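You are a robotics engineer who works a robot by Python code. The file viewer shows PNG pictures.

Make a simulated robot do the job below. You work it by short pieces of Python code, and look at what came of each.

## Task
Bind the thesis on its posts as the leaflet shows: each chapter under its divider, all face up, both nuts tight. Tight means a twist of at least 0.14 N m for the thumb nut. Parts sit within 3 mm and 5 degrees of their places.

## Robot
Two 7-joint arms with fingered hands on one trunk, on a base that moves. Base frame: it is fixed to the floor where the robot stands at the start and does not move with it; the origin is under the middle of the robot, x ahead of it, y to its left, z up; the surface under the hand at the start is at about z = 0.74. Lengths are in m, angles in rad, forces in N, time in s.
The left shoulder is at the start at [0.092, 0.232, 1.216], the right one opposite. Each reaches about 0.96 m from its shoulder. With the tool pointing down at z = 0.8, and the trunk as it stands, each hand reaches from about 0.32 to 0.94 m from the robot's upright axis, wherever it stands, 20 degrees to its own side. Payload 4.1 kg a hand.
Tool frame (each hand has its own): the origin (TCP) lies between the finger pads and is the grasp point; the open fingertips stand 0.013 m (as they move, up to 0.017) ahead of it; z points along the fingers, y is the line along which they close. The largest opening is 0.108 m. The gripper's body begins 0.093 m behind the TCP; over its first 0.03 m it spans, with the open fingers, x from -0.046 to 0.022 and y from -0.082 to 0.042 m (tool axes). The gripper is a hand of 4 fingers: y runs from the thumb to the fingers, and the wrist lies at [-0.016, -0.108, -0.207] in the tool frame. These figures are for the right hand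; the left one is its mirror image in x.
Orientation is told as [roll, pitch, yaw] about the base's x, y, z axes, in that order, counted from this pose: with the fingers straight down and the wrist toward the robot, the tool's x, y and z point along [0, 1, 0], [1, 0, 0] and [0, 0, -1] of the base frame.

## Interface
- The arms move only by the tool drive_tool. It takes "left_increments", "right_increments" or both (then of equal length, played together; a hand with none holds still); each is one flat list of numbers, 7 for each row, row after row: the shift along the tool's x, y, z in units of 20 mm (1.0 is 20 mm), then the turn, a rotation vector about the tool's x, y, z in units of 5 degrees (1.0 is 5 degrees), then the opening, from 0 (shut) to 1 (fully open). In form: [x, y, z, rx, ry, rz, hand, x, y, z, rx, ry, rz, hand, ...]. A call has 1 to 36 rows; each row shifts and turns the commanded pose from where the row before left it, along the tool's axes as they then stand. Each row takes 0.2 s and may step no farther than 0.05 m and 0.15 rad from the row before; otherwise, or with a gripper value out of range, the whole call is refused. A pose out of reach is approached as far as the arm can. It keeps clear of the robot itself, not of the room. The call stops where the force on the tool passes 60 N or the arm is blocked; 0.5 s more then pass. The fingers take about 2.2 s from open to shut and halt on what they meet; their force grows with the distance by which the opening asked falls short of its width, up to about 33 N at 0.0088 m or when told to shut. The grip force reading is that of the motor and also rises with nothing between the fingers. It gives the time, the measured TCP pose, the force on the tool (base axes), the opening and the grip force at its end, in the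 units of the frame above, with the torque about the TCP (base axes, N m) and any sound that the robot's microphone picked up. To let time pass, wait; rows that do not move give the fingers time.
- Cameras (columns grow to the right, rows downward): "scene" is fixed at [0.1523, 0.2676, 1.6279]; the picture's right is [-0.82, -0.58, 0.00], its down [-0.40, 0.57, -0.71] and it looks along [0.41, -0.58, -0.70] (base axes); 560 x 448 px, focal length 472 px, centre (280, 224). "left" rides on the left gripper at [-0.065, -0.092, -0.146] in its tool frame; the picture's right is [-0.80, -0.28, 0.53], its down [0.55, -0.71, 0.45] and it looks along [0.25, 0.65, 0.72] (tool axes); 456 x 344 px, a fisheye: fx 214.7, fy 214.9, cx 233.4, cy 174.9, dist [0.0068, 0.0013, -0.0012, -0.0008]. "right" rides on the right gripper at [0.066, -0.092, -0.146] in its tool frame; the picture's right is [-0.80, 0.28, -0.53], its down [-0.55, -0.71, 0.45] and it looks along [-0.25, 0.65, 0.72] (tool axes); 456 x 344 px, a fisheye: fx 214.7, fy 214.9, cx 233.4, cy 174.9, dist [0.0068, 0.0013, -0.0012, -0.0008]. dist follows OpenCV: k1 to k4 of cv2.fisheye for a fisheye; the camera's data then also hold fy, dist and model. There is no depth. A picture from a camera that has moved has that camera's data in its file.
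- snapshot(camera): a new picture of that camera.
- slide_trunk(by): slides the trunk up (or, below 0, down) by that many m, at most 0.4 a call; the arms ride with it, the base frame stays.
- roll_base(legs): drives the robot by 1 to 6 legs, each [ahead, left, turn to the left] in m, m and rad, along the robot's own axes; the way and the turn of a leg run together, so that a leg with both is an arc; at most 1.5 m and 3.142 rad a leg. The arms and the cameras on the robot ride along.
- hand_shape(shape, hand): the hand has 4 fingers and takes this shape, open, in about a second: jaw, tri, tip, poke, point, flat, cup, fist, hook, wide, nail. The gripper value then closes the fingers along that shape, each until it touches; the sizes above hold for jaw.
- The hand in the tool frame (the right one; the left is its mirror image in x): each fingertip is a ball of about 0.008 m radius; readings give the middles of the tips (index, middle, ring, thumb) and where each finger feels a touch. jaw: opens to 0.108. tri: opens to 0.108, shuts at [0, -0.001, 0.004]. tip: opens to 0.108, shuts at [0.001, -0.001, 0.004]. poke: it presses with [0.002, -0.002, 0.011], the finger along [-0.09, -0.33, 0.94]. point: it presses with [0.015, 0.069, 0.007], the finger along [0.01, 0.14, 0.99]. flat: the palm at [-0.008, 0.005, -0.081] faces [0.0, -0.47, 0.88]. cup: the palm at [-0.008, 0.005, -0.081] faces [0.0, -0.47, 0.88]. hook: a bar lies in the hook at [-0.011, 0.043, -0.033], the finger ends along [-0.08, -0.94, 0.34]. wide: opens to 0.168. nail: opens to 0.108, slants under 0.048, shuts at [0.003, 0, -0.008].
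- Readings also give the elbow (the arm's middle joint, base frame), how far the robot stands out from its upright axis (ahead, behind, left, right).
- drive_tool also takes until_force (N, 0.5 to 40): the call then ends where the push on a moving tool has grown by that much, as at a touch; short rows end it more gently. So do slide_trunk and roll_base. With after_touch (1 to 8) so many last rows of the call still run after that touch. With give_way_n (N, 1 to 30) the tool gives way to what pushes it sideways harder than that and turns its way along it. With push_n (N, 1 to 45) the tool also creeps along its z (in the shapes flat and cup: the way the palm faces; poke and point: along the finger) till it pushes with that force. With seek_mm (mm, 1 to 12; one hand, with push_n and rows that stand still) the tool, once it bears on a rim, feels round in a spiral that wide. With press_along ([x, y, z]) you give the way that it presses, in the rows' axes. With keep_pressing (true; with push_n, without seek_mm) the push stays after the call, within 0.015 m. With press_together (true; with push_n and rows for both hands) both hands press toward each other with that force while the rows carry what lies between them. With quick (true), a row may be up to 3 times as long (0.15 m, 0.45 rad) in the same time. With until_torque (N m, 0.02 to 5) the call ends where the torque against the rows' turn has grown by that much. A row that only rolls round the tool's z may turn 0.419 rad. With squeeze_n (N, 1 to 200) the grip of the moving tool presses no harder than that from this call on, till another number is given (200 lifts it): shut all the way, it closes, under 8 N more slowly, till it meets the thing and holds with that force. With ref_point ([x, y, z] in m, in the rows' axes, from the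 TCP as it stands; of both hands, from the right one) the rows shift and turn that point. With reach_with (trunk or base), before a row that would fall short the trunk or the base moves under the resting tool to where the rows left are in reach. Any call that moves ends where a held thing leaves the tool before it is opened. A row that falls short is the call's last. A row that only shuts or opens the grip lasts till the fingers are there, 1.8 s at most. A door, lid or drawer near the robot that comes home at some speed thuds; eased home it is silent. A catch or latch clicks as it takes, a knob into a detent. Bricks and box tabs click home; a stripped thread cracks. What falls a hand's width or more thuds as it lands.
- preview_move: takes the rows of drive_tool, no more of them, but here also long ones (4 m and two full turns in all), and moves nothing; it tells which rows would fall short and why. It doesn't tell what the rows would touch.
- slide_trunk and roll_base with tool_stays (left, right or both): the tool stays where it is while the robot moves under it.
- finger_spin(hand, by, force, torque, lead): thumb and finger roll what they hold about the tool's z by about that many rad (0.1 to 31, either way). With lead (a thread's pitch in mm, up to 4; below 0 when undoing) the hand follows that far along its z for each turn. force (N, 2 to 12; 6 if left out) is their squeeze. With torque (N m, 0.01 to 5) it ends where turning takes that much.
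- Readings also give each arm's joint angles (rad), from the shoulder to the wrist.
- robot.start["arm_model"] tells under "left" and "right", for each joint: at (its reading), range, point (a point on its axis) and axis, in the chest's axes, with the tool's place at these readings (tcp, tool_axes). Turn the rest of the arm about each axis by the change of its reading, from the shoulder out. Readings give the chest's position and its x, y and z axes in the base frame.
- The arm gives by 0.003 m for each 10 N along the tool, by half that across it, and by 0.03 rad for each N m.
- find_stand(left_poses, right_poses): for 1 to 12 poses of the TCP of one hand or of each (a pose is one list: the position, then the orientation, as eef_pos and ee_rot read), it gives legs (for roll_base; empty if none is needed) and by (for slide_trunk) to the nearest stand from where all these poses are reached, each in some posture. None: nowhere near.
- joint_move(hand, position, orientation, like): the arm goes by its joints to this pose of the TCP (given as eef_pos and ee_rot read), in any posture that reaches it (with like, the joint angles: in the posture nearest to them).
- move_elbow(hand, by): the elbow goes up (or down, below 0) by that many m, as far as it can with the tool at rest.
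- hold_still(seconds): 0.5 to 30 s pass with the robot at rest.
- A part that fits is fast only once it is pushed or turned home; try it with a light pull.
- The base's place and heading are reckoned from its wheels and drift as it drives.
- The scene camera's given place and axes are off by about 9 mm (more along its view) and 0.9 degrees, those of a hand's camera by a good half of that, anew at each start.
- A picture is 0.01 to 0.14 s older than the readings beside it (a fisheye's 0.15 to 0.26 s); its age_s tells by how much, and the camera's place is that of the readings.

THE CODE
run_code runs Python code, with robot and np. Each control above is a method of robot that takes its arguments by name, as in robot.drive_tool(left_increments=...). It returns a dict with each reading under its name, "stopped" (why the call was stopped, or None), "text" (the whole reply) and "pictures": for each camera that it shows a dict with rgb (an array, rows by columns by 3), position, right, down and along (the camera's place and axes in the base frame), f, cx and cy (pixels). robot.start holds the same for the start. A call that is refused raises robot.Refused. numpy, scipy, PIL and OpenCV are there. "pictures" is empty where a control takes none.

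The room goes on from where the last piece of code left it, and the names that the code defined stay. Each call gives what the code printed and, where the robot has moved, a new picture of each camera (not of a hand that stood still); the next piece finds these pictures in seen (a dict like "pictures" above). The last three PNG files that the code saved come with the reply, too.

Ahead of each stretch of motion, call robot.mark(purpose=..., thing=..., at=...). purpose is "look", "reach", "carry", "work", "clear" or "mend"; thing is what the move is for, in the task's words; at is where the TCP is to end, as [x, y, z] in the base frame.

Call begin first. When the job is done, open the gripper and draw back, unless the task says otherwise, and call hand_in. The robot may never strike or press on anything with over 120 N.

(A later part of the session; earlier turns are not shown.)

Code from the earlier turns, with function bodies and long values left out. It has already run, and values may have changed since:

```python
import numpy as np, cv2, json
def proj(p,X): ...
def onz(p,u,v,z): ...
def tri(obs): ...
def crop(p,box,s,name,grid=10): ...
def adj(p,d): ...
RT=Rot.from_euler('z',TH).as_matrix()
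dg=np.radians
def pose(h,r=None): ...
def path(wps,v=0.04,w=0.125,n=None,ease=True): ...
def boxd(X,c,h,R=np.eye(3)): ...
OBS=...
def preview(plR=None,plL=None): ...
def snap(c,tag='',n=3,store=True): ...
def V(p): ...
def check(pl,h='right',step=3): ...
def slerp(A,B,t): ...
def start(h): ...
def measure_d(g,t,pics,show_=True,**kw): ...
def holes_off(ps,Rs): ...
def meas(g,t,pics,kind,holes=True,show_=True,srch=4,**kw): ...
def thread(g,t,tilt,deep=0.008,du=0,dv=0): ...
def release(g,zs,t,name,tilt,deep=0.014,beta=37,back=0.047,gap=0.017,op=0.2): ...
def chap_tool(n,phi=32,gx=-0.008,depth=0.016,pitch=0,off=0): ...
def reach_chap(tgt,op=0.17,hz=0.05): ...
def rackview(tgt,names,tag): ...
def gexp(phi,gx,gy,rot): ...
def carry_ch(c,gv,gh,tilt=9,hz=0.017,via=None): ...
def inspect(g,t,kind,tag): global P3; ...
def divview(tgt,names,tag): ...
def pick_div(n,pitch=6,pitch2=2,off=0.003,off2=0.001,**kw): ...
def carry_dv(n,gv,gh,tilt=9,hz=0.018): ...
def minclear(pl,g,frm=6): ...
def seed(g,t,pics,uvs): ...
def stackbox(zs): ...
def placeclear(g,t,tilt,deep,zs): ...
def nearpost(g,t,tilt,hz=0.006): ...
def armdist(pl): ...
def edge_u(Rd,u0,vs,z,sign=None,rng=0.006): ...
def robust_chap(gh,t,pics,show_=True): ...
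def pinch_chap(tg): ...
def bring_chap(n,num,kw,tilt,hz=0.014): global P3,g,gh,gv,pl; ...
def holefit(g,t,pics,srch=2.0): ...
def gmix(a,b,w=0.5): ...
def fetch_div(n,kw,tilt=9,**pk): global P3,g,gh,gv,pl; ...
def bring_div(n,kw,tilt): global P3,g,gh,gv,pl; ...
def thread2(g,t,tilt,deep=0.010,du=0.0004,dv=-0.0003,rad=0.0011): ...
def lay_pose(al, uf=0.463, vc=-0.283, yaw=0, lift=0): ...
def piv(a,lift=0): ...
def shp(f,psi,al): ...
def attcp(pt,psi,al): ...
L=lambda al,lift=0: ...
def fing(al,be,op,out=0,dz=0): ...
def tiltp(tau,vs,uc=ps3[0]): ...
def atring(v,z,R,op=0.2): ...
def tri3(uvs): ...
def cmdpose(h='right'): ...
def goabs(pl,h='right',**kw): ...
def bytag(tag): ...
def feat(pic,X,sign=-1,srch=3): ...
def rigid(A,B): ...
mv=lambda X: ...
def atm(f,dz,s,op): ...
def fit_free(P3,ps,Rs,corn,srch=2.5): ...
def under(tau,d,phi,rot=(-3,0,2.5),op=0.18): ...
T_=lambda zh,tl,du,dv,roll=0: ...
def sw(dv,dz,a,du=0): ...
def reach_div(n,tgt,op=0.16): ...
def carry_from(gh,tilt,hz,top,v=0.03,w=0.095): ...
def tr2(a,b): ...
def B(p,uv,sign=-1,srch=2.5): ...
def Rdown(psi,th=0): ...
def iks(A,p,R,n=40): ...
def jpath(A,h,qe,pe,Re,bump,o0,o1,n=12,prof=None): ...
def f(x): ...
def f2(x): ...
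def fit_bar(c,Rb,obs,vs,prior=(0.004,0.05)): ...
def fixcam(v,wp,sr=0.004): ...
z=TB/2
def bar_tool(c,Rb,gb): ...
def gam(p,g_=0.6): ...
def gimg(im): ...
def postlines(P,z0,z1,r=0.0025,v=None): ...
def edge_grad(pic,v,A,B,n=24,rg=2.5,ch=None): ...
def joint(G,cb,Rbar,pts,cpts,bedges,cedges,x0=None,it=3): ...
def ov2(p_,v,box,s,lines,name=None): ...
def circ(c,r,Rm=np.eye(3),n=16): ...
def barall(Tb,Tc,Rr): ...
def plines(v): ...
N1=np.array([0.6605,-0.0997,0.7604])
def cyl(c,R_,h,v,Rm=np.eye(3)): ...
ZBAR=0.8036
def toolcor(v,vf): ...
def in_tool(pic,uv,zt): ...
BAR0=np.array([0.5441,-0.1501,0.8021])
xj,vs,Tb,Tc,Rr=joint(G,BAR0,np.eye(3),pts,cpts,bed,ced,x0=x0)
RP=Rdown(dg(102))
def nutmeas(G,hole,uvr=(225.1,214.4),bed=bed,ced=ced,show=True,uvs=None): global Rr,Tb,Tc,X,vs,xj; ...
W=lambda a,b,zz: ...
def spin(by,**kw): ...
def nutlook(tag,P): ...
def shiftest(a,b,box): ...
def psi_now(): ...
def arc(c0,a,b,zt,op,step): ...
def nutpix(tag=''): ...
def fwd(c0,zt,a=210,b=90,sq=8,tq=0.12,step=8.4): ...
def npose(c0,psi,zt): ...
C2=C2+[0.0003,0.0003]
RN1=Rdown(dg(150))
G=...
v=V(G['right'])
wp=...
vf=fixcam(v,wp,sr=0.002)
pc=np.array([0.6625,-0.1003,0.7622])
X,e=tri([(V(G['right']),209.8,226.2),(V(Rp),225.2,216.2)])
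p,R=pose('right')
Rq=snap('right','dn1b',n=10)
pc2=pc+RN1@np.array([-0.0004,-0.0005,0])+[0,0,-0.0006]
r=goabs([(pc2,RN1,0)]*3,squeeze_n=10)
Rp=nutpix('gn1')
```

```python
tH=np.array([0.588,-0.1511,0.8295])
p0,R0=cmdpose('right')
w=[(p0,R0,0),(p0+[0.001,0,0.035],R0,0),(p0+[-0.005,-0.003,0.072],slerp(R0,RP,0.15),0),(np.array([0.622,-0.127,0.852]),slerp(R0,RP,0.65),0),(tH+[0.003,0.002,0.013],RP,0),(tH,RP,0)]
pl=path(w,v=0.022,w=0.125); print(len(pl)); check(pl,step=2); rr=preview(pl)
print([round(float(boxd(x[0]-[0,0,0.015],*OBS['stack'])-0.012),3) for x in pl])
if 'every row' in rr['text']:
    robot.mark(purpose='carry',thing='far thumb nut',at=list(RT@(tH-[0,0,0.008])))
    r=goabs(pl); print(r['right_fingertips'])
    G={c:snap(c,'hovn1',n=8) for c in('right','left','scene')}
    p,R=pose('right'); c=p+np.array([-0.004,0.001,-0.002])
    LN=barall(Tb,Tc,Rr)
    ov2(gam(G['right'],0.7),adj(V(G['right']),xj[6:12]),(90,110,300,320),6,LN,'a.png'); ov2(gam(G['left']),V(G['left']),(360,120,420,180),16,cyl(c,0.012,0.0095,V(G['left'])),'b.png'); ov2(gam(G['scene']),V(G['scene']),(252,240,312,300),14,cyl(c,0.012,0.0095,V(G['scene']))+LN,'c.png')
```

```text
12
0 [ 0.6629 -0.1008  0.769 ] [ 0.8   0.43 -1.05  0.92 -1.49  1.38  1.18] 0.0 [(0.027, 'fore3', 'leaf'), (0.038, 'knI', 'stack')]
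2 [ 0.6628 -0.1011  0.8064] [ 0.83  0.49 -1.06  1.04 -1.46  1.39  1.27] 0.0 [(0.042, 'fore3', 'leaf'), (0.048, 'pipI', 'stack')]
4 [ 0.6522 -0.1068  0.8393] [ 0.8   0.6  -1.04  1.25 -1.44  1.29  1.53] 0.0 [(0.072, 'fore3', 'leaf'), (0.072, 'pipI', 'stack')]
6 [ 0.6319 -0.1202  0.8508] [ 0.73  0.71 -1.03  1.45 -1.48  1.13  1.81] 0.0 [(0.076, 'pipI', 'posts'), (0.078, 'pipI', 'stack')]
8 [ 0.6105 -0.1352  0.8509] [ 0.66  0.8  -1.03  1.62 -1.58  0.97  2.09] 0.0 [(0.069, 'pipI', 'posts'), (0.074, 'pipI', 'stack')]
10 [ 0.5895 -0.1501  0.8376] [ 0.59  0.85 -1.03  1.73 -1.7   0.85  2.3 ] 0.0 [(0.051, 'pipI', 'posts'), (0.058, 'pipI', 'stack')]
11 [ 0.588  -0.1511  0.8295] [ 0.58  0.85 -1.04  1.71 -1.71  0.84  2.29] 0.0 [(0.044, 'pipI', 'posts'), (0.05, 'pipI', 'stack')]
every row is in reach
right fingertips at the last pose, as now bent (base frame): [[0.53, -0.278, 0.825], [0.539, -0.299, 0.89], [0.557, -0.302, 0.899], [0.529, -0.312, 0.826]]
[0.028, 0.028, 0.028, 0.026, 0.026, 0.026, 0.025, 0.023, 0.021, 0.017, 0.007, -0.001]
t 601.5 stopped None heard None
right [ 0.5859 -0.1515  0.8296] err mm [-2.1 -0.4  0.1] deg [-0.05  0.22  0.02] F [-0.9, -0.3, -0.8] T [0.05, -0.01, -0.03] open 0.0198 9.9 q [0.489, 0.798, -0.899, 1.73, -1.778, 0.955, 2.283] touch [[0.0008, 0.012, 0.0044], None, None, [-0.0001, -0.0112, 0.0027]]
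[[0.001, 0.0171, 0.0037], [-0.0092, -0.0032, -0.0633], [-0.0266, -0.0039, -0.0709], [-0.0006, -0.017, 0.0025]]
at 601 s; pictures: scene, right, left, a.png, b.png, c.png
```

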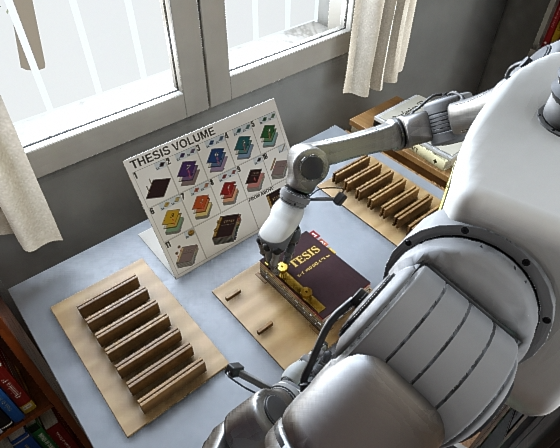

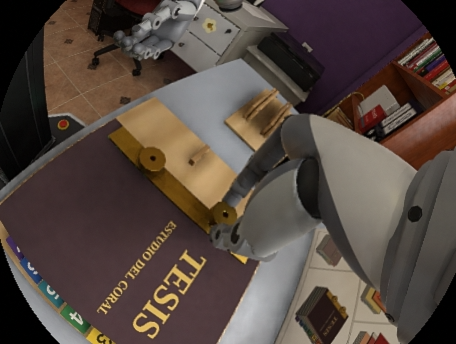

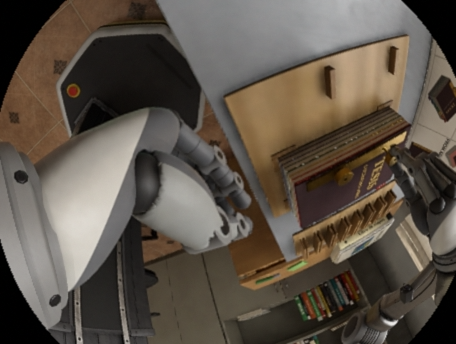

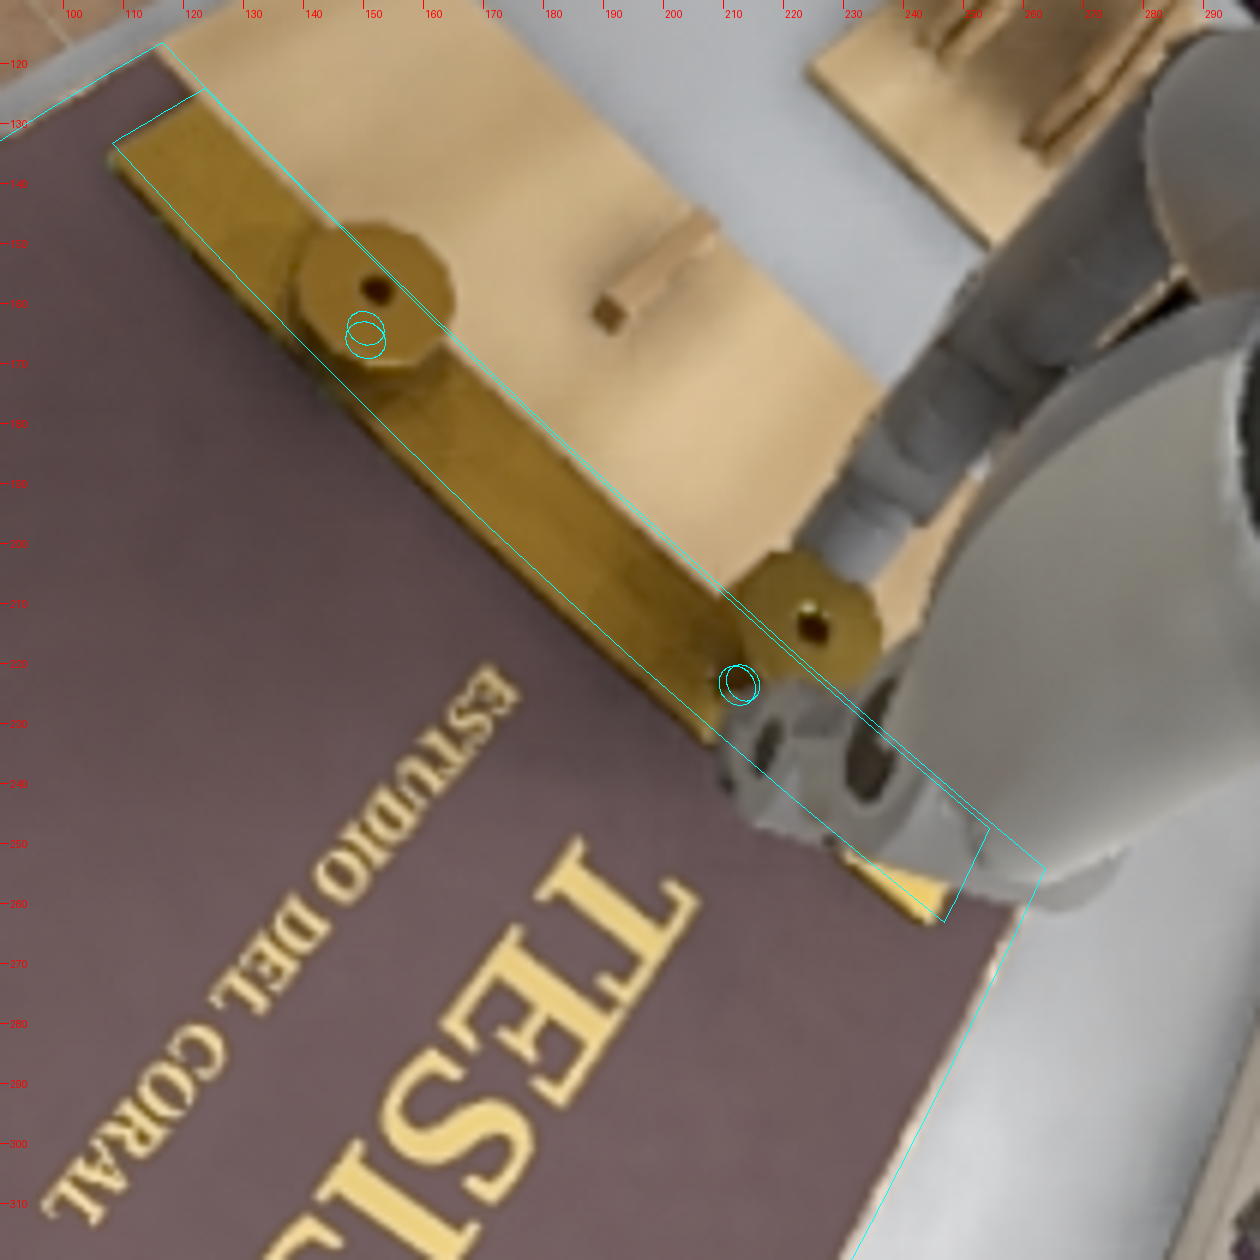

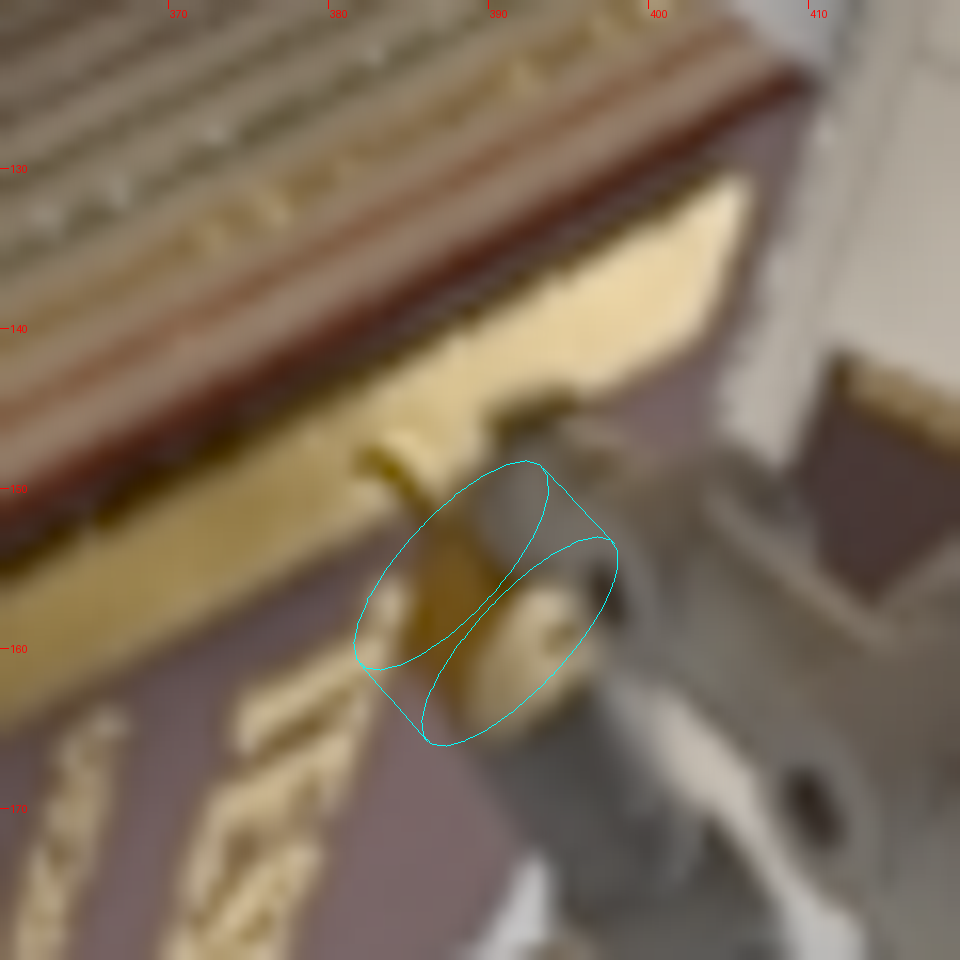

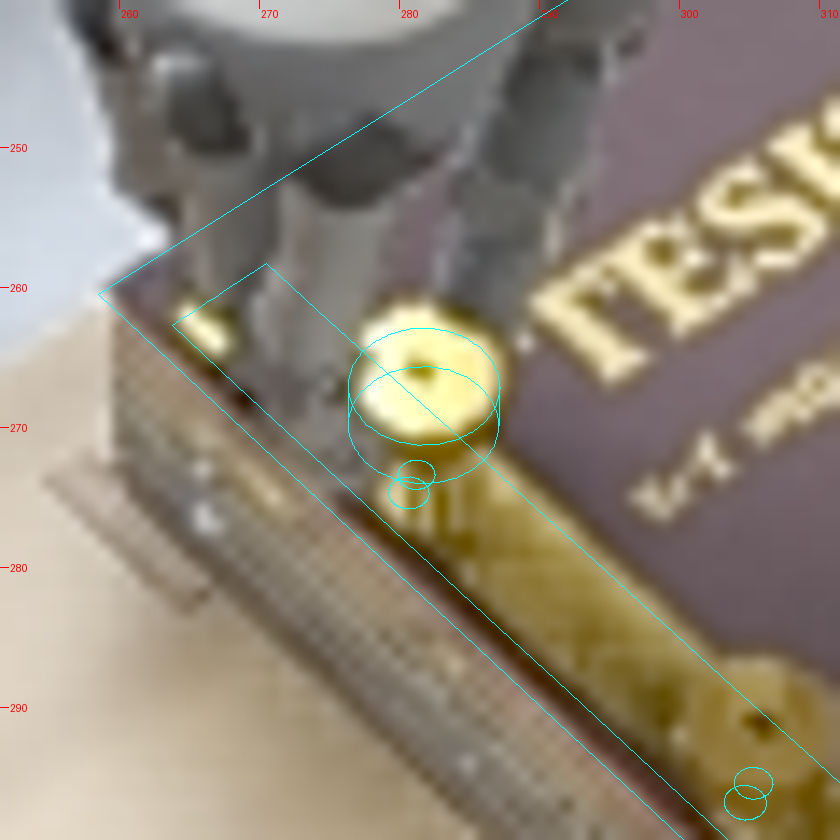

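```python
pts=[('left',(-0.09,0.01,z),(306.3,181.7),1.2),('left',(-0.09,-0.01,z),(306.5,190.7),1.2),('left',(0.09,0.01,z),(406.5,130.2),1.2),('scene',(-0.09,0.01,z),(318.2,312.6),.5),('scene',(-0.09,-0.01,z),(325.2,307.0),.5),
 ('right',(-0.09,0.01,z),(122.3,125.0),.7),('right',(-0.09,-0.01,z),(107.3,134.5),.6),('right',(0.09,-0.01,z),(245.0,262.8),.7)]
cpts=[('right',(-0.105,0.074,0),(115.3,117.8),.6),('scene',(0.105,-0.074,0),(305.9,230.3),.7),('left',(-0.105,0.074,0),(294.6,185.0),1.2)]
bed1=[('right',(-0.085,0.01,z),(-0.055,0.01,z)),('right',(-0.015,0.01,z),(0.025,0.01,z)),('right',(-0.085,-0.01,z),(0.04,-0.01,z)),('right',(-0.09,0.007,z),(-0.09,-0.007,z)),('scene',(-0.02,-0.01,z),(0.025,-0.01,z)),('scene',(-0.02,0.01,z),(0.035,0.01,z)),('scene',(-0.085,0.01,z),(-0.05,0.01,z)),('scene',(-0.085,-0.01,z),(-0.06,-0.01,z)),('left',(-0.02,-0.01,z),(0.03,-0.01,z))]
ced1=[('right',(-0.105,0.07,0),(-0.105,-0.05,0)),('right',(0.105,0.05,0),(0.105,-0.01,0)),('scene',(0.0,-0.074,0),(-0.06,-0.074,0)),('scene',(-0.1,0.074,0),(0.0,0.074,0))]
x0=xj.copy(); x0[:12]=0
xj,vs,Tb,Tc,Rr=joint(G,BAR0,np.eye(3),pts,cpts,bed1,ced1,x0=x0,it=4)
def twonuts(G,ua=(225.0,213.8),ub=(152.2,157.6)):
    p,R=pose('right')
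    sa=B(G['scene'],proj(vs['scene'],onz(vs['right'],*ua,p[2]-0.002)),srch=1.6); sb=B(G['scene'],(305.6,291),srch=1.5); ub=B(G['right'],ub,srch=2)
    Xa,e=tri([(vs['right'],*ua),(vs['scene'],*sa)]); Xb,e2=tri([(vs['right'],*ub),(vs['scene'],*sb)]); print(sa,sb,ub,e,e2)
    print('far nut',Xa,'- hole',np.round((Xa-Tb((0.04,0,z)))*1e3,1),'near nut',Xb,'- hole',np.round((Xb-Tb((-0.04,0,z)))*1e3,1),'diff',np.round((Xa-Xb-0.08*Rr[:,0])*1e3,1))
    return Xa,Xb
Xa,Xb=twonuts(G)
print(toolcor(V(G['right']),vs['right']))
LN=barall(Tb,Tc,Rr)
ov2(gam(G['right'],0.7),vs['right'],(100,110,270,280),7,LN+circ(Xa,0.012)+circ(Xb,0.012),'a.png'); ov2(gam(G['left']),vs['left'],(325,120,420,195),13,LN+cyl(Xa,0.012,0.0095,vs['left'])+cyl(Xb,0.012,0.0095,vs['left']),'b.png')
```

```text
pts [-0.3  2.   0.1  1.3 -0.4  0.9 -0.1 -0.9 -0.4  0.1  0.6  0.6  0.2  0.9  0.3  0.7] 
cpts [ 0.9 -0.6 -0.2 -0.  -0.5  0.5]
[(0, 'r', 23, -0.01, 0.08), (0, 'r', 24, -0.12, 0.07), (0, 'r', 21, 0.11, 0.18), (0, 'r', 24, -0.13, 0.06), (0, 's', 24, 0.13, 0.07), (0, 's', 11, -0.09, 0.1), (0, 's', 24, 0.14, 0.03), (0, 'l', 21, 0.02, 0.33), (1, 'r', 24, 0.03, 0.2), (1, 'r', 24, -0.04, 0.16), (1, 's', 24, -0.2, 0.03), (1, 's', 22, -0.29, 0.09)]
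bar [ 0.545  -0.1527  0.8024] [ 0.1608 -0.1671 -0.0957] cover [ 0.5456 -0.2132  0.7999] 0.1344307628407888 cam [-0.4  0.4 -1.3] [ 1.3  0.4 -3.6]
bar holes (underside) - cover holes [array([-0.4, -1.6,  1.1]), array([-0.4, -1.3,  0.9])] cover holes [array([ 0.5855, -0.1511,  0.7999]), array([ 0.5055, -0.1513,  0.7999])]
[281.5224 265.954 ] [305.9928 291.3439] [151.4613 157.5053] [array([0., 0.]), array([0., 0.])] [array([0.3, 0.1]), array([0.1, 0. ])]
far nut [ 0.584  -0.1515  0.8288] - hole [-1.   1.3 24.8] near nut [ 0.5042 -0.1527  0.8164] - hole [-0.8 -0.1 12.7] diff [-0.2  1.4 12.1]
(array([-0.0004,  0.0001, -0.0015]), array([-0.0474,  0.1233, -0.1756]))
at 601 s; pictures: a.png, b.png
```

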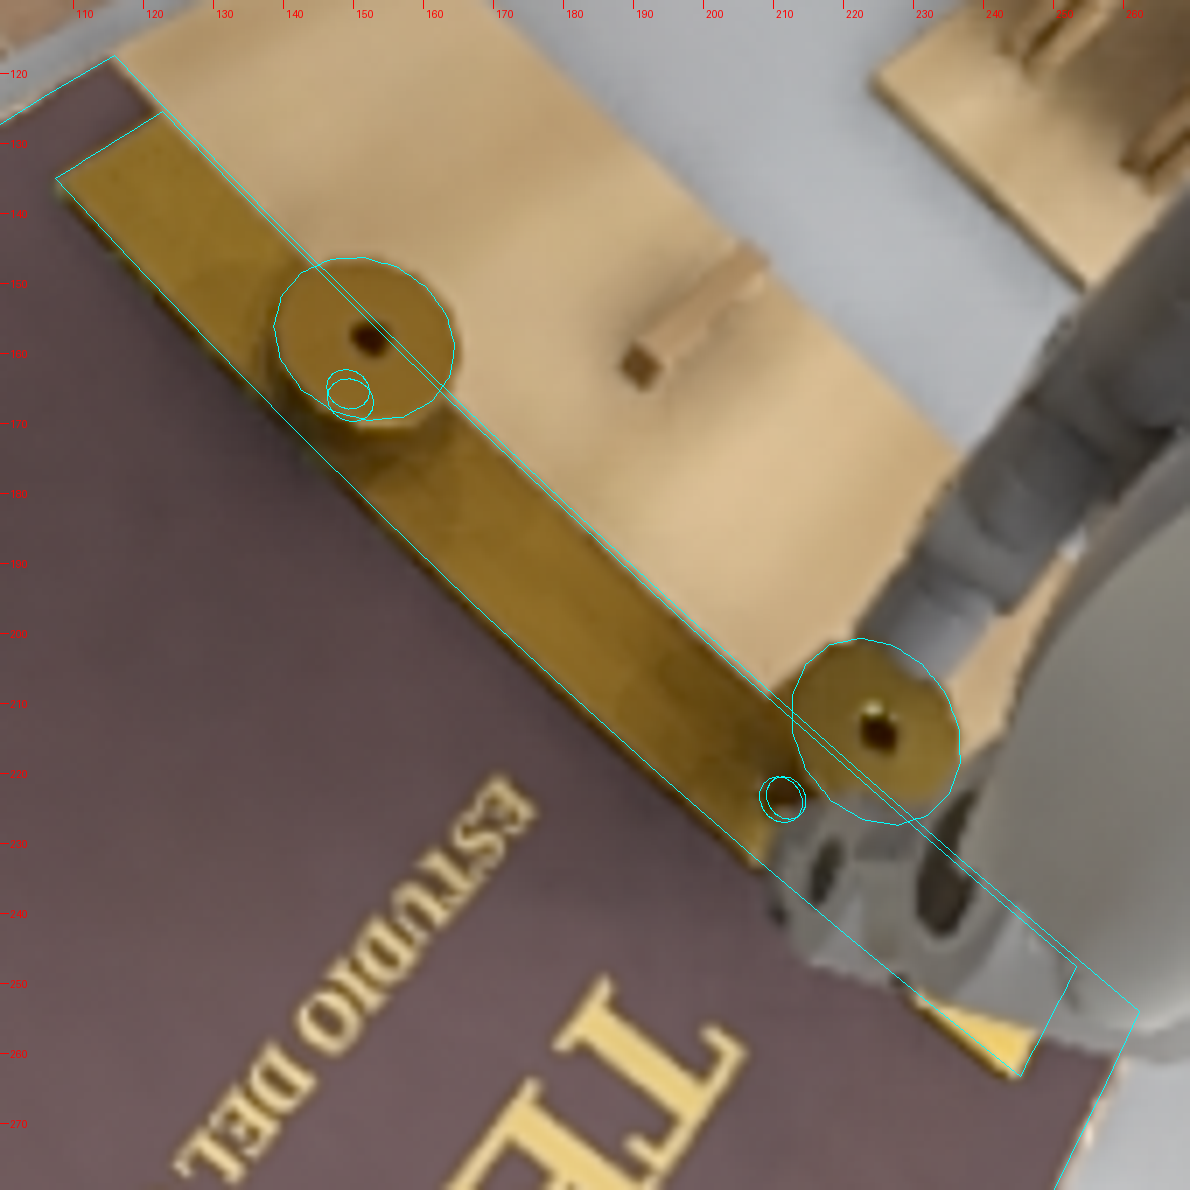

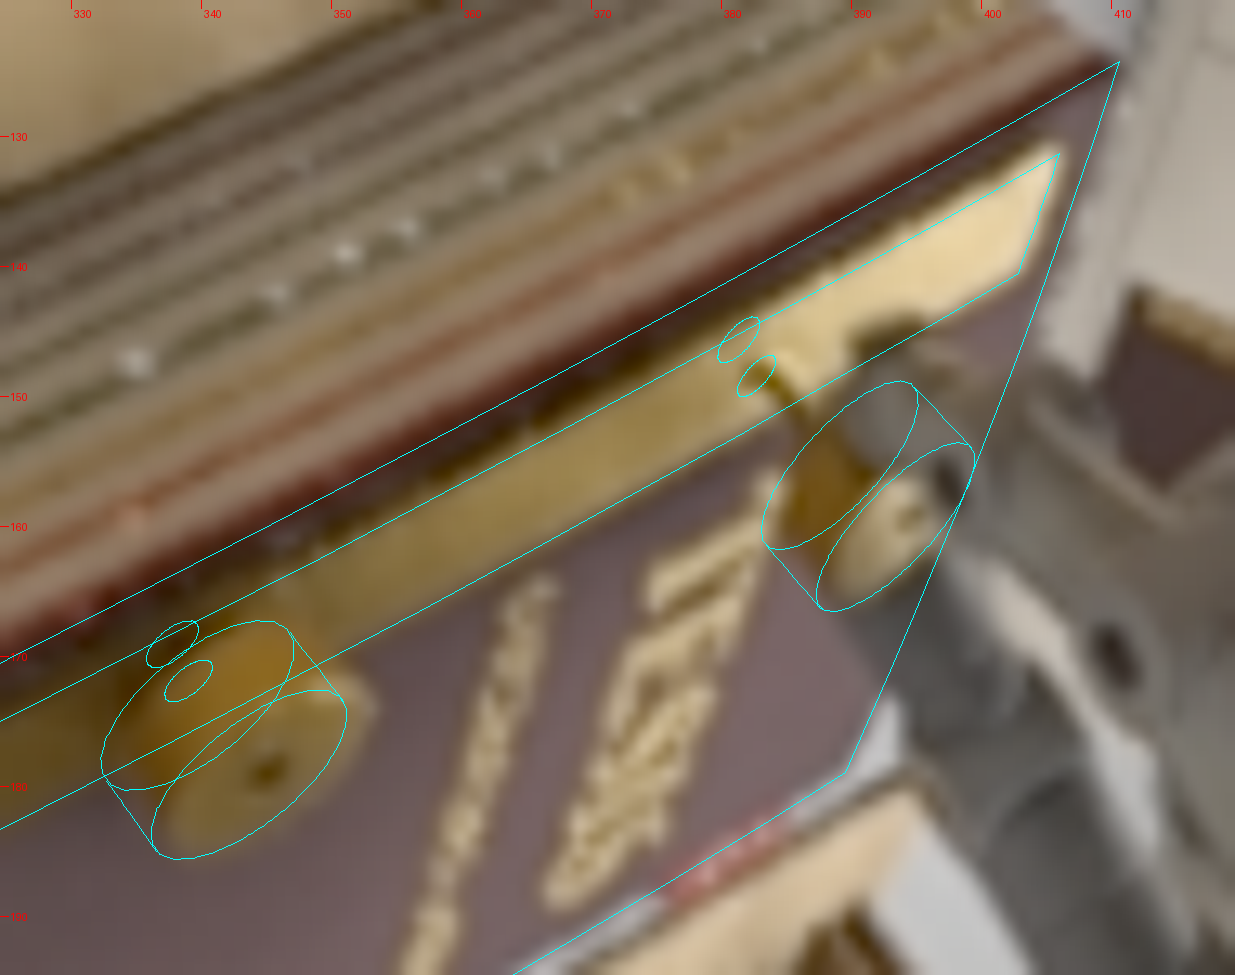

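```python
pt=np.array([0.5878,-0.1522,0.8295])
W=lambda a,b,zz:(pt+np.array([a,b,zz])*1e-3,RP,0)
r=goabs([W(0,0,-x) for x in (1,2.2,3.4,4.6,5.8,7,8,9,10,11)],until_force=2.5)
G={c:snap(c,'onn1',n=8) for c in('right','left','scene')}
def refit(G):
    global xj,vs,Tb,Tc,Rr
    v0=adj(V(G['right']),xj[6:12])
    pts_=[x for x in pts if x[0]!='right']+[('right',(-0.09,-0.01,z),proj(v0,Tb((-0.09,-0.01,z))),5.)]; cp_=[x for x in cpts if x[0]!='right']
    x0=xj.copy(); x0[:6]=0
    xj,vs,Tb,Tc,Rr=joint(G,Tb((0,0,0)),Rr,pts_,cp_,bed1,ced1,x0=x0,it=4)
refit(G)
Xa,Xb=twonuts(G,ub=proj(vs['right'],Xb+[0.0005,0,0]))
LN=barall(Tb,Tc,Rr)
ov2(gam(G['right'],0.7),vs['right'],(100,110,270,280),7,LN+circ(Xa,0.012)+circ(Xb,0.012),'a.png'); ov2(gam(G['left']),vs['left'],(325,120,420,195),13,LN+cyl(Xa,0.012,0.0095,vs['left'])+cyl(Xb,0.012,0.0095,vs['left']),'b.png')
```

```text
t 604.0 stopped stopped in row 10 (right hand): the force on the tool changed by as much as was asked; the commanded pose now lies on the row's line, as far along as the tool got heard None
right [ 0.5882 -0.1521  0.8228] err mm [0.4 0.1 4.3] deg [0.06 0.25 0.02] F [0.4, 0.8, 0.2] T [0.01, 0.01, -0.02] open 0.0193 10.1 q [0.482, 0.792, -0.902, 1.709, -1.777, 0.944, 2.258] touch [[0.0003, 0.0128, 0.0032], None, None, [0.0008, -0.0105, 0.003]]
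pts [-0.2  1.9  0.1  1.2 -0.3  1.  -0.  -0.9 -0.3  0.1  0.1  0. ] 
cpts [-0.3 -0.2 -0.2  0.5]
[(0, 'r', 23, -0.01, 0.12), (0, 'r', 24, -0.09, 0.07), (0, 'r', 24, 0.14, 0.4), (0, 'r', 24, 0.01, 0.07), (0, 's', 24, 0.11, 0.07), (0, 's', 7, -0.35, 0.03), (0, 's', 13, -0.15, 0.12), (0, 's', 24, 0.13, 0.03), (0, 'l', 21, 0.06, 0.3), (1, 'r', 24, -0.01, 0.1), (1, 'r', 24, -0.0, 0.16), (1, 's', 24, -0.23, 0.03), (1, 's', 20, -0.21, 0.08)]
bar [ 0.5449 -0.1528  0.8025] [ 0.0377 -0.2633 -0.121 ] cover [ 0.5456 -0.2128  0.8006] 0.08916983764769447 cam [-1.5  0.8 -2. ] [ 2.   0.5 -1.5]
bar holes (underside) - cover holes [array([-0.6, -2.1,  0.6]), array([-0.6, -1.8,  0.3])] cover holes [array([ 0.5855, -0.1507,  0.8006]), array([ 0.5055, -0.1509,  0.8006])]
[281.5176 267.8793] [306.0933 291.301 ] [156.6592 151.0697] [array([0.1, 0. ]), array([0., 0.])] [array([-0.8, -0.2]), array([-0.3, -0.1])]
far nut [ 0.5853 -0.1527  0.8199] - hole [ 0.4  0.1 15.7] near nut [ 0.5049 -0.1524  0.8167] - hole [ 0.   0.3 12.8] diff [ 0.4 -0.2  2.8]
at 604 s; pictures: scene, right, left, a.png, b.png
```

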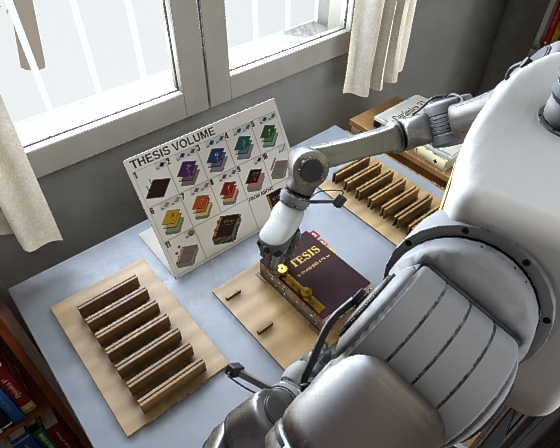

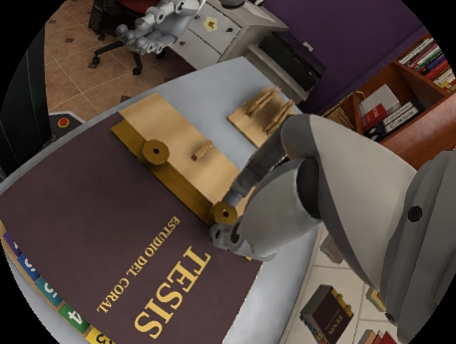

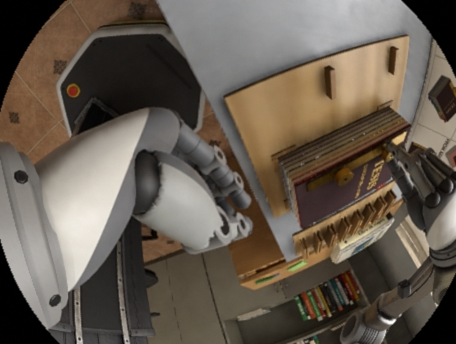

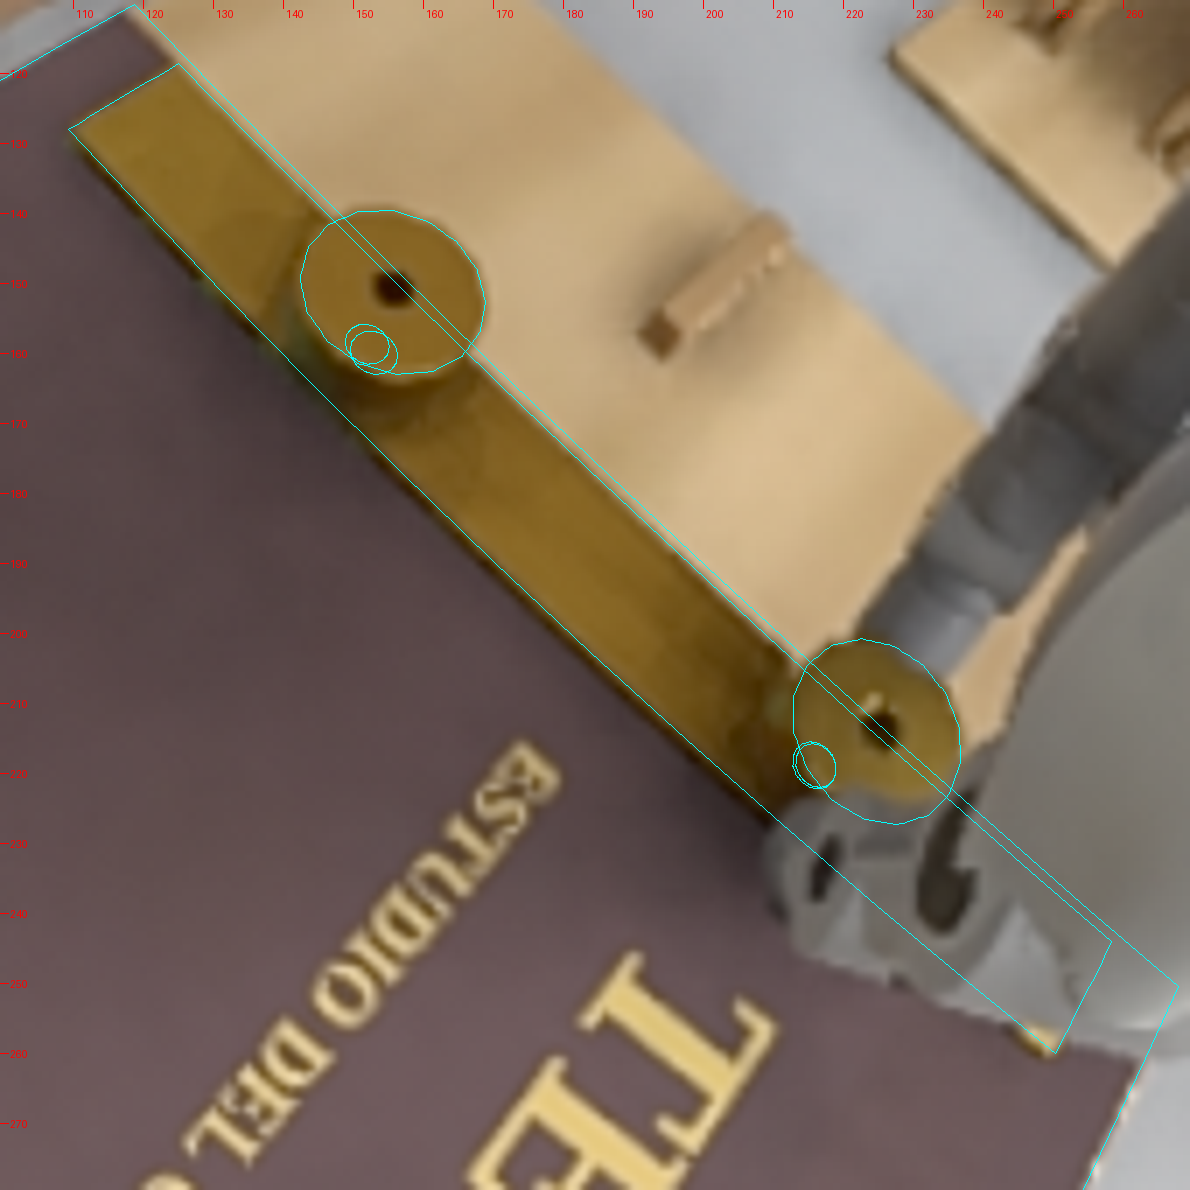

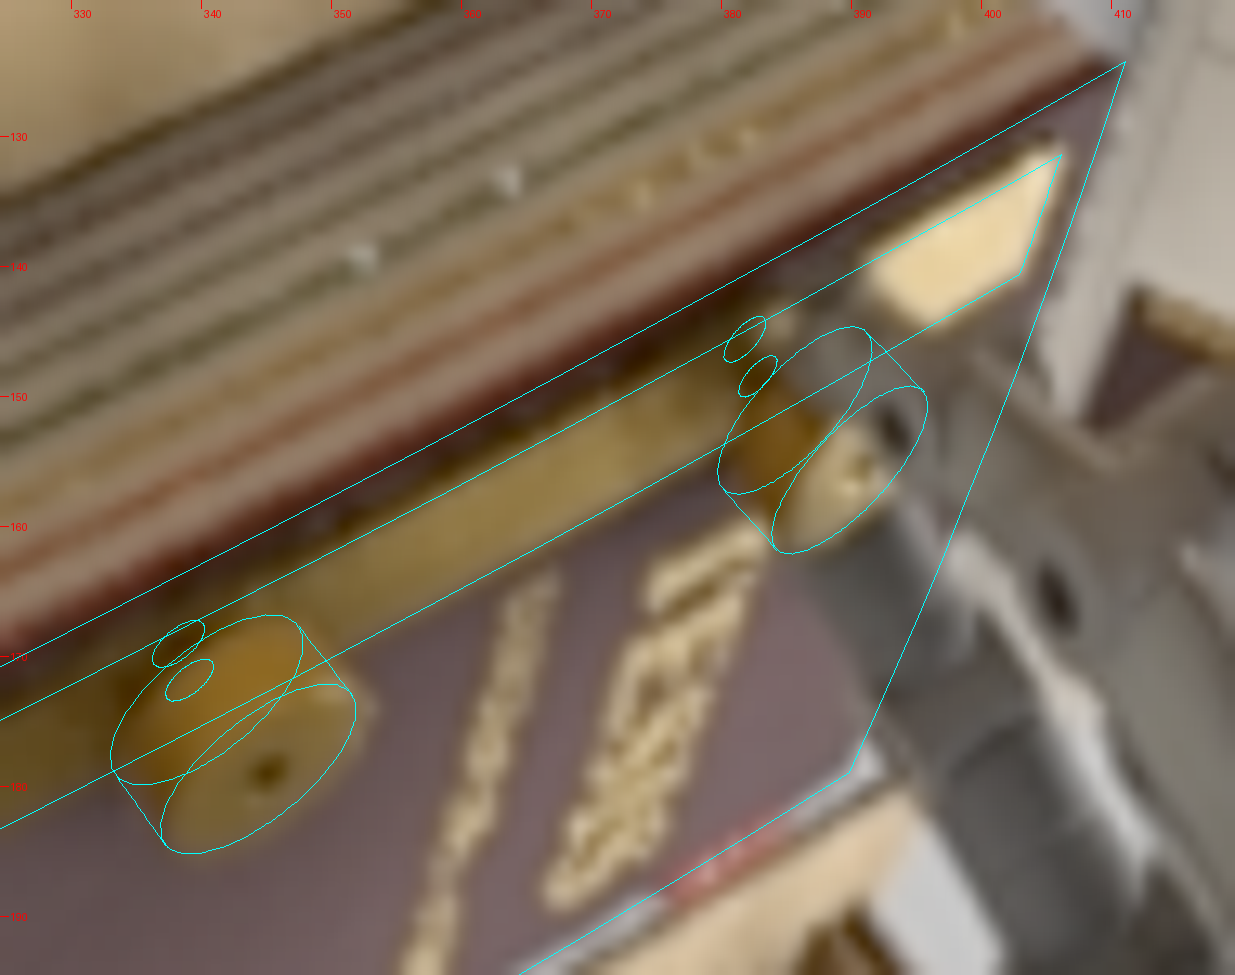

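```python
robot.mark(purpose='work',thing='far thumb nut',at=list(RT@(pose('right')[0]-[0,0,0.003])))
r=spin(12.4,force=6,torque=0.1,lead=0.6); print(r['stopped'],psi_now())
G={c:snap(c,'spin1a',n=8) for c in('right','left','scene')}
crop(gam(G['right'],0.7),(185,180,260,255),12,'a.png'); crop(gam(G['left']),(325,120,420,195),13,'b.png'); print(B(G['scene'],(281.4,268.4),srch=1.5))
```

```text
time_s: 658.5
right_eef_pos: [0.529, -0.2965, 0.8197]
right_ee_rot: [0.002, 0.001, 1.689]
right_wrist_force: [-0.3, 0.5, -0.9]
right_mean force: [0.02, 0.62, -0.08]
right_torque: [0.01, 0.01, 0.03]
right_opening: 0.0483
right_grasp_force: 0.1
right_shape: tip
right_fingertips: [[0.0002, 0.0326, 0.0053], [-0.0107, -0.0039, -0.0506], [-0.0268, -0.0083, -0.0599], [-0.0024, -0.0335, 0.0025]]
right_joint angles: [0.522, 0.778, -0.939, 1.655, -1.686, 1.0, 2.073]
right_elbow: [0.3602, -0.6664, 1.0717]
fingers rolled: 12.392
strokes: 5
[ 0.5866 -0.1538  0.8197]
None 111.35496663827297
[281.4545 268.2649]
at 659 s; pictures: scene, right, a.png, b.png
```

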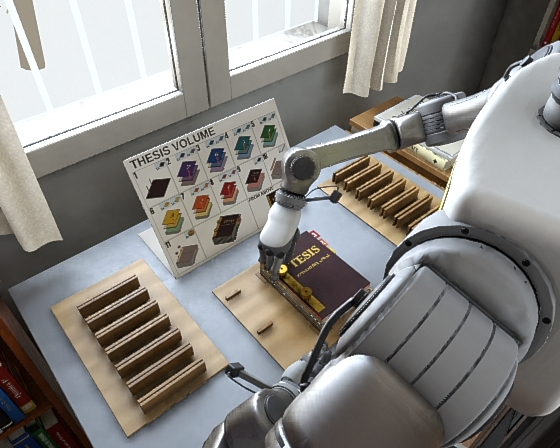

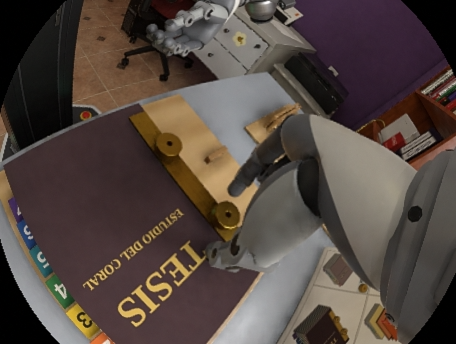

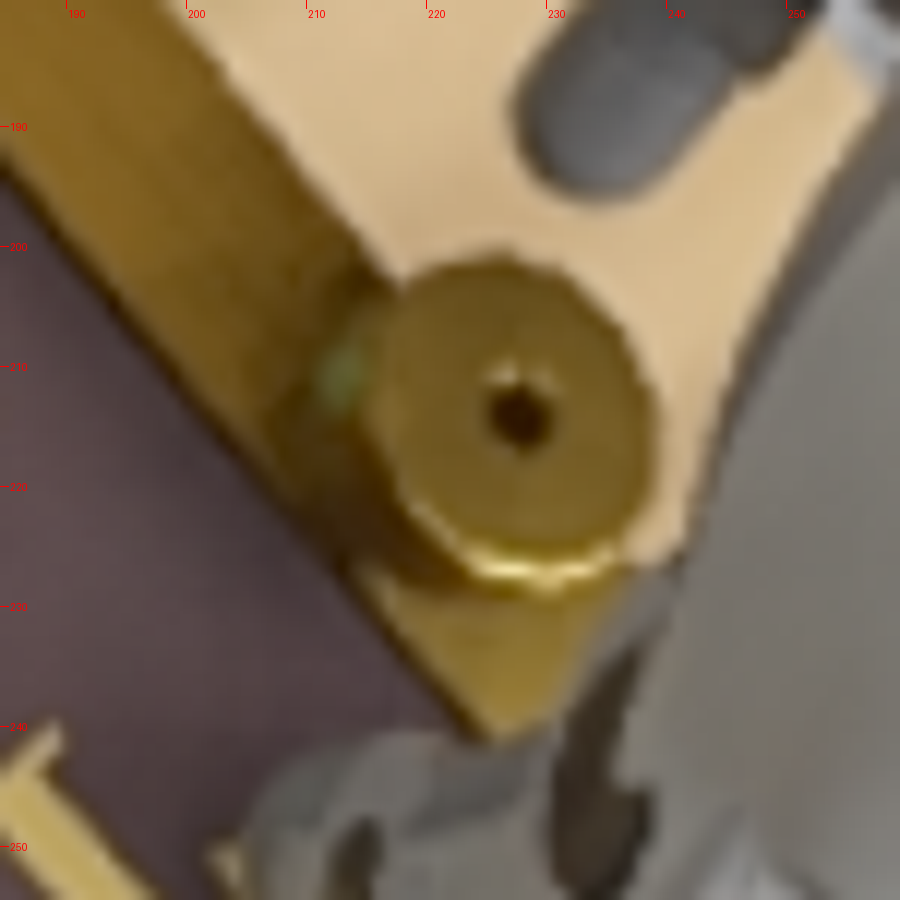

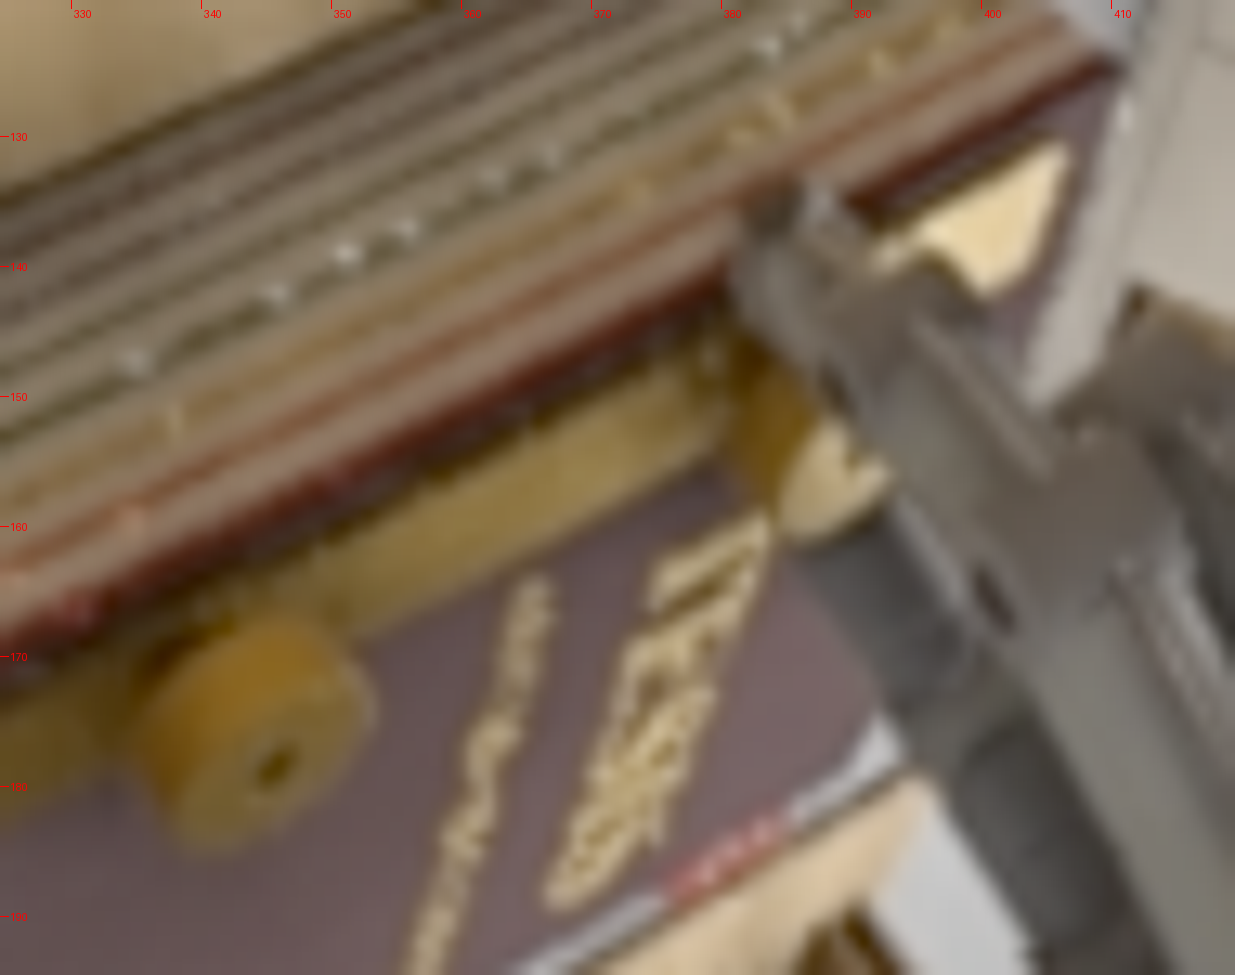

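```python
d_=in_tool(G['right'],(227.8,214.0),0.0005); print(d_)
p,R=pose('right'); ps0=psi_now(); Rt=Rdown(dg(ps0)); pt=p+R@np.array([-0.0022,0.0006,0]); pt[2]=0.8212; print(pt,npose(C2+[0.08,0],ps0,0.8212)[0])
r=goabs([((p+pt)/2,Rt,0.36),(pt,Rt,0.29)])
r=spin(12.4,force=6,torque=0.1,lead=0.1); print(r['stopped'],psi_now())
G={c:snap(c,'spin1b',n=8) for c in('right','left','scene')}
crop(gam(G['right'],0.7),(185,180,260,255),12,'a.png'); crop(gam(G['left']),(325,120,420,195),13,'b.png'); print(B(G['scene'],(281.4,268.6),srch=1.5))
```

```text
[-0.0002  0.0016  0.0005]
[ 0.5884 -0.1524  0.8212] [ 0.5881 -0.1508  0.8212]
t 659.4 stopped None heard None
right [ 0.5878 -0.1535  0.8213] err mm [-0.7 -1.1  0.1] deg [-0.1   0.09 -0.  ] F [0.4, 0.2, 0.4] T [0.02, 0.0, -0.02] open 0.0355 5.3 q [0.524, 0.778, -0.939, 1.655, -1.684, 1.002, 2.073] touch None
time_s: 709.7
right_eef_pos: [0.5292, -0.2961, 0.8201]
right_ee_rot: [0.017, 0.002, 1.841]
right_wrist_force: [0.1, 0.1, -0.6]
right_mean force: [-0.35, 0.36, -0.15]
right_torque: [0.02, -0.01, 0.0]
right_opening: 0.0302
right_grasp_force: 0.0
right_shape: tip
right_fingertips: [[0.0008, 0.0229, 0.0036], [-0.0085, -0.0033, -0.0521], [-0.027, -0.0065, -0.0594], [-0.0013, -0.0229, 0.0032]]
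right_joint angles: [0.548, 0.744, -0.937, 1.595, -1.628, 1.112, 1.913]
right_elbow: [0.372, -0.651, 1.0717]
fingers rolled: 12.392
strokes: 5
[ 0.5867 -0.1533  0.8201]
None 120.06392512426152
[281.7162 268.6592]
at 710 s; pictures: scene, right, a.png, b.png
```

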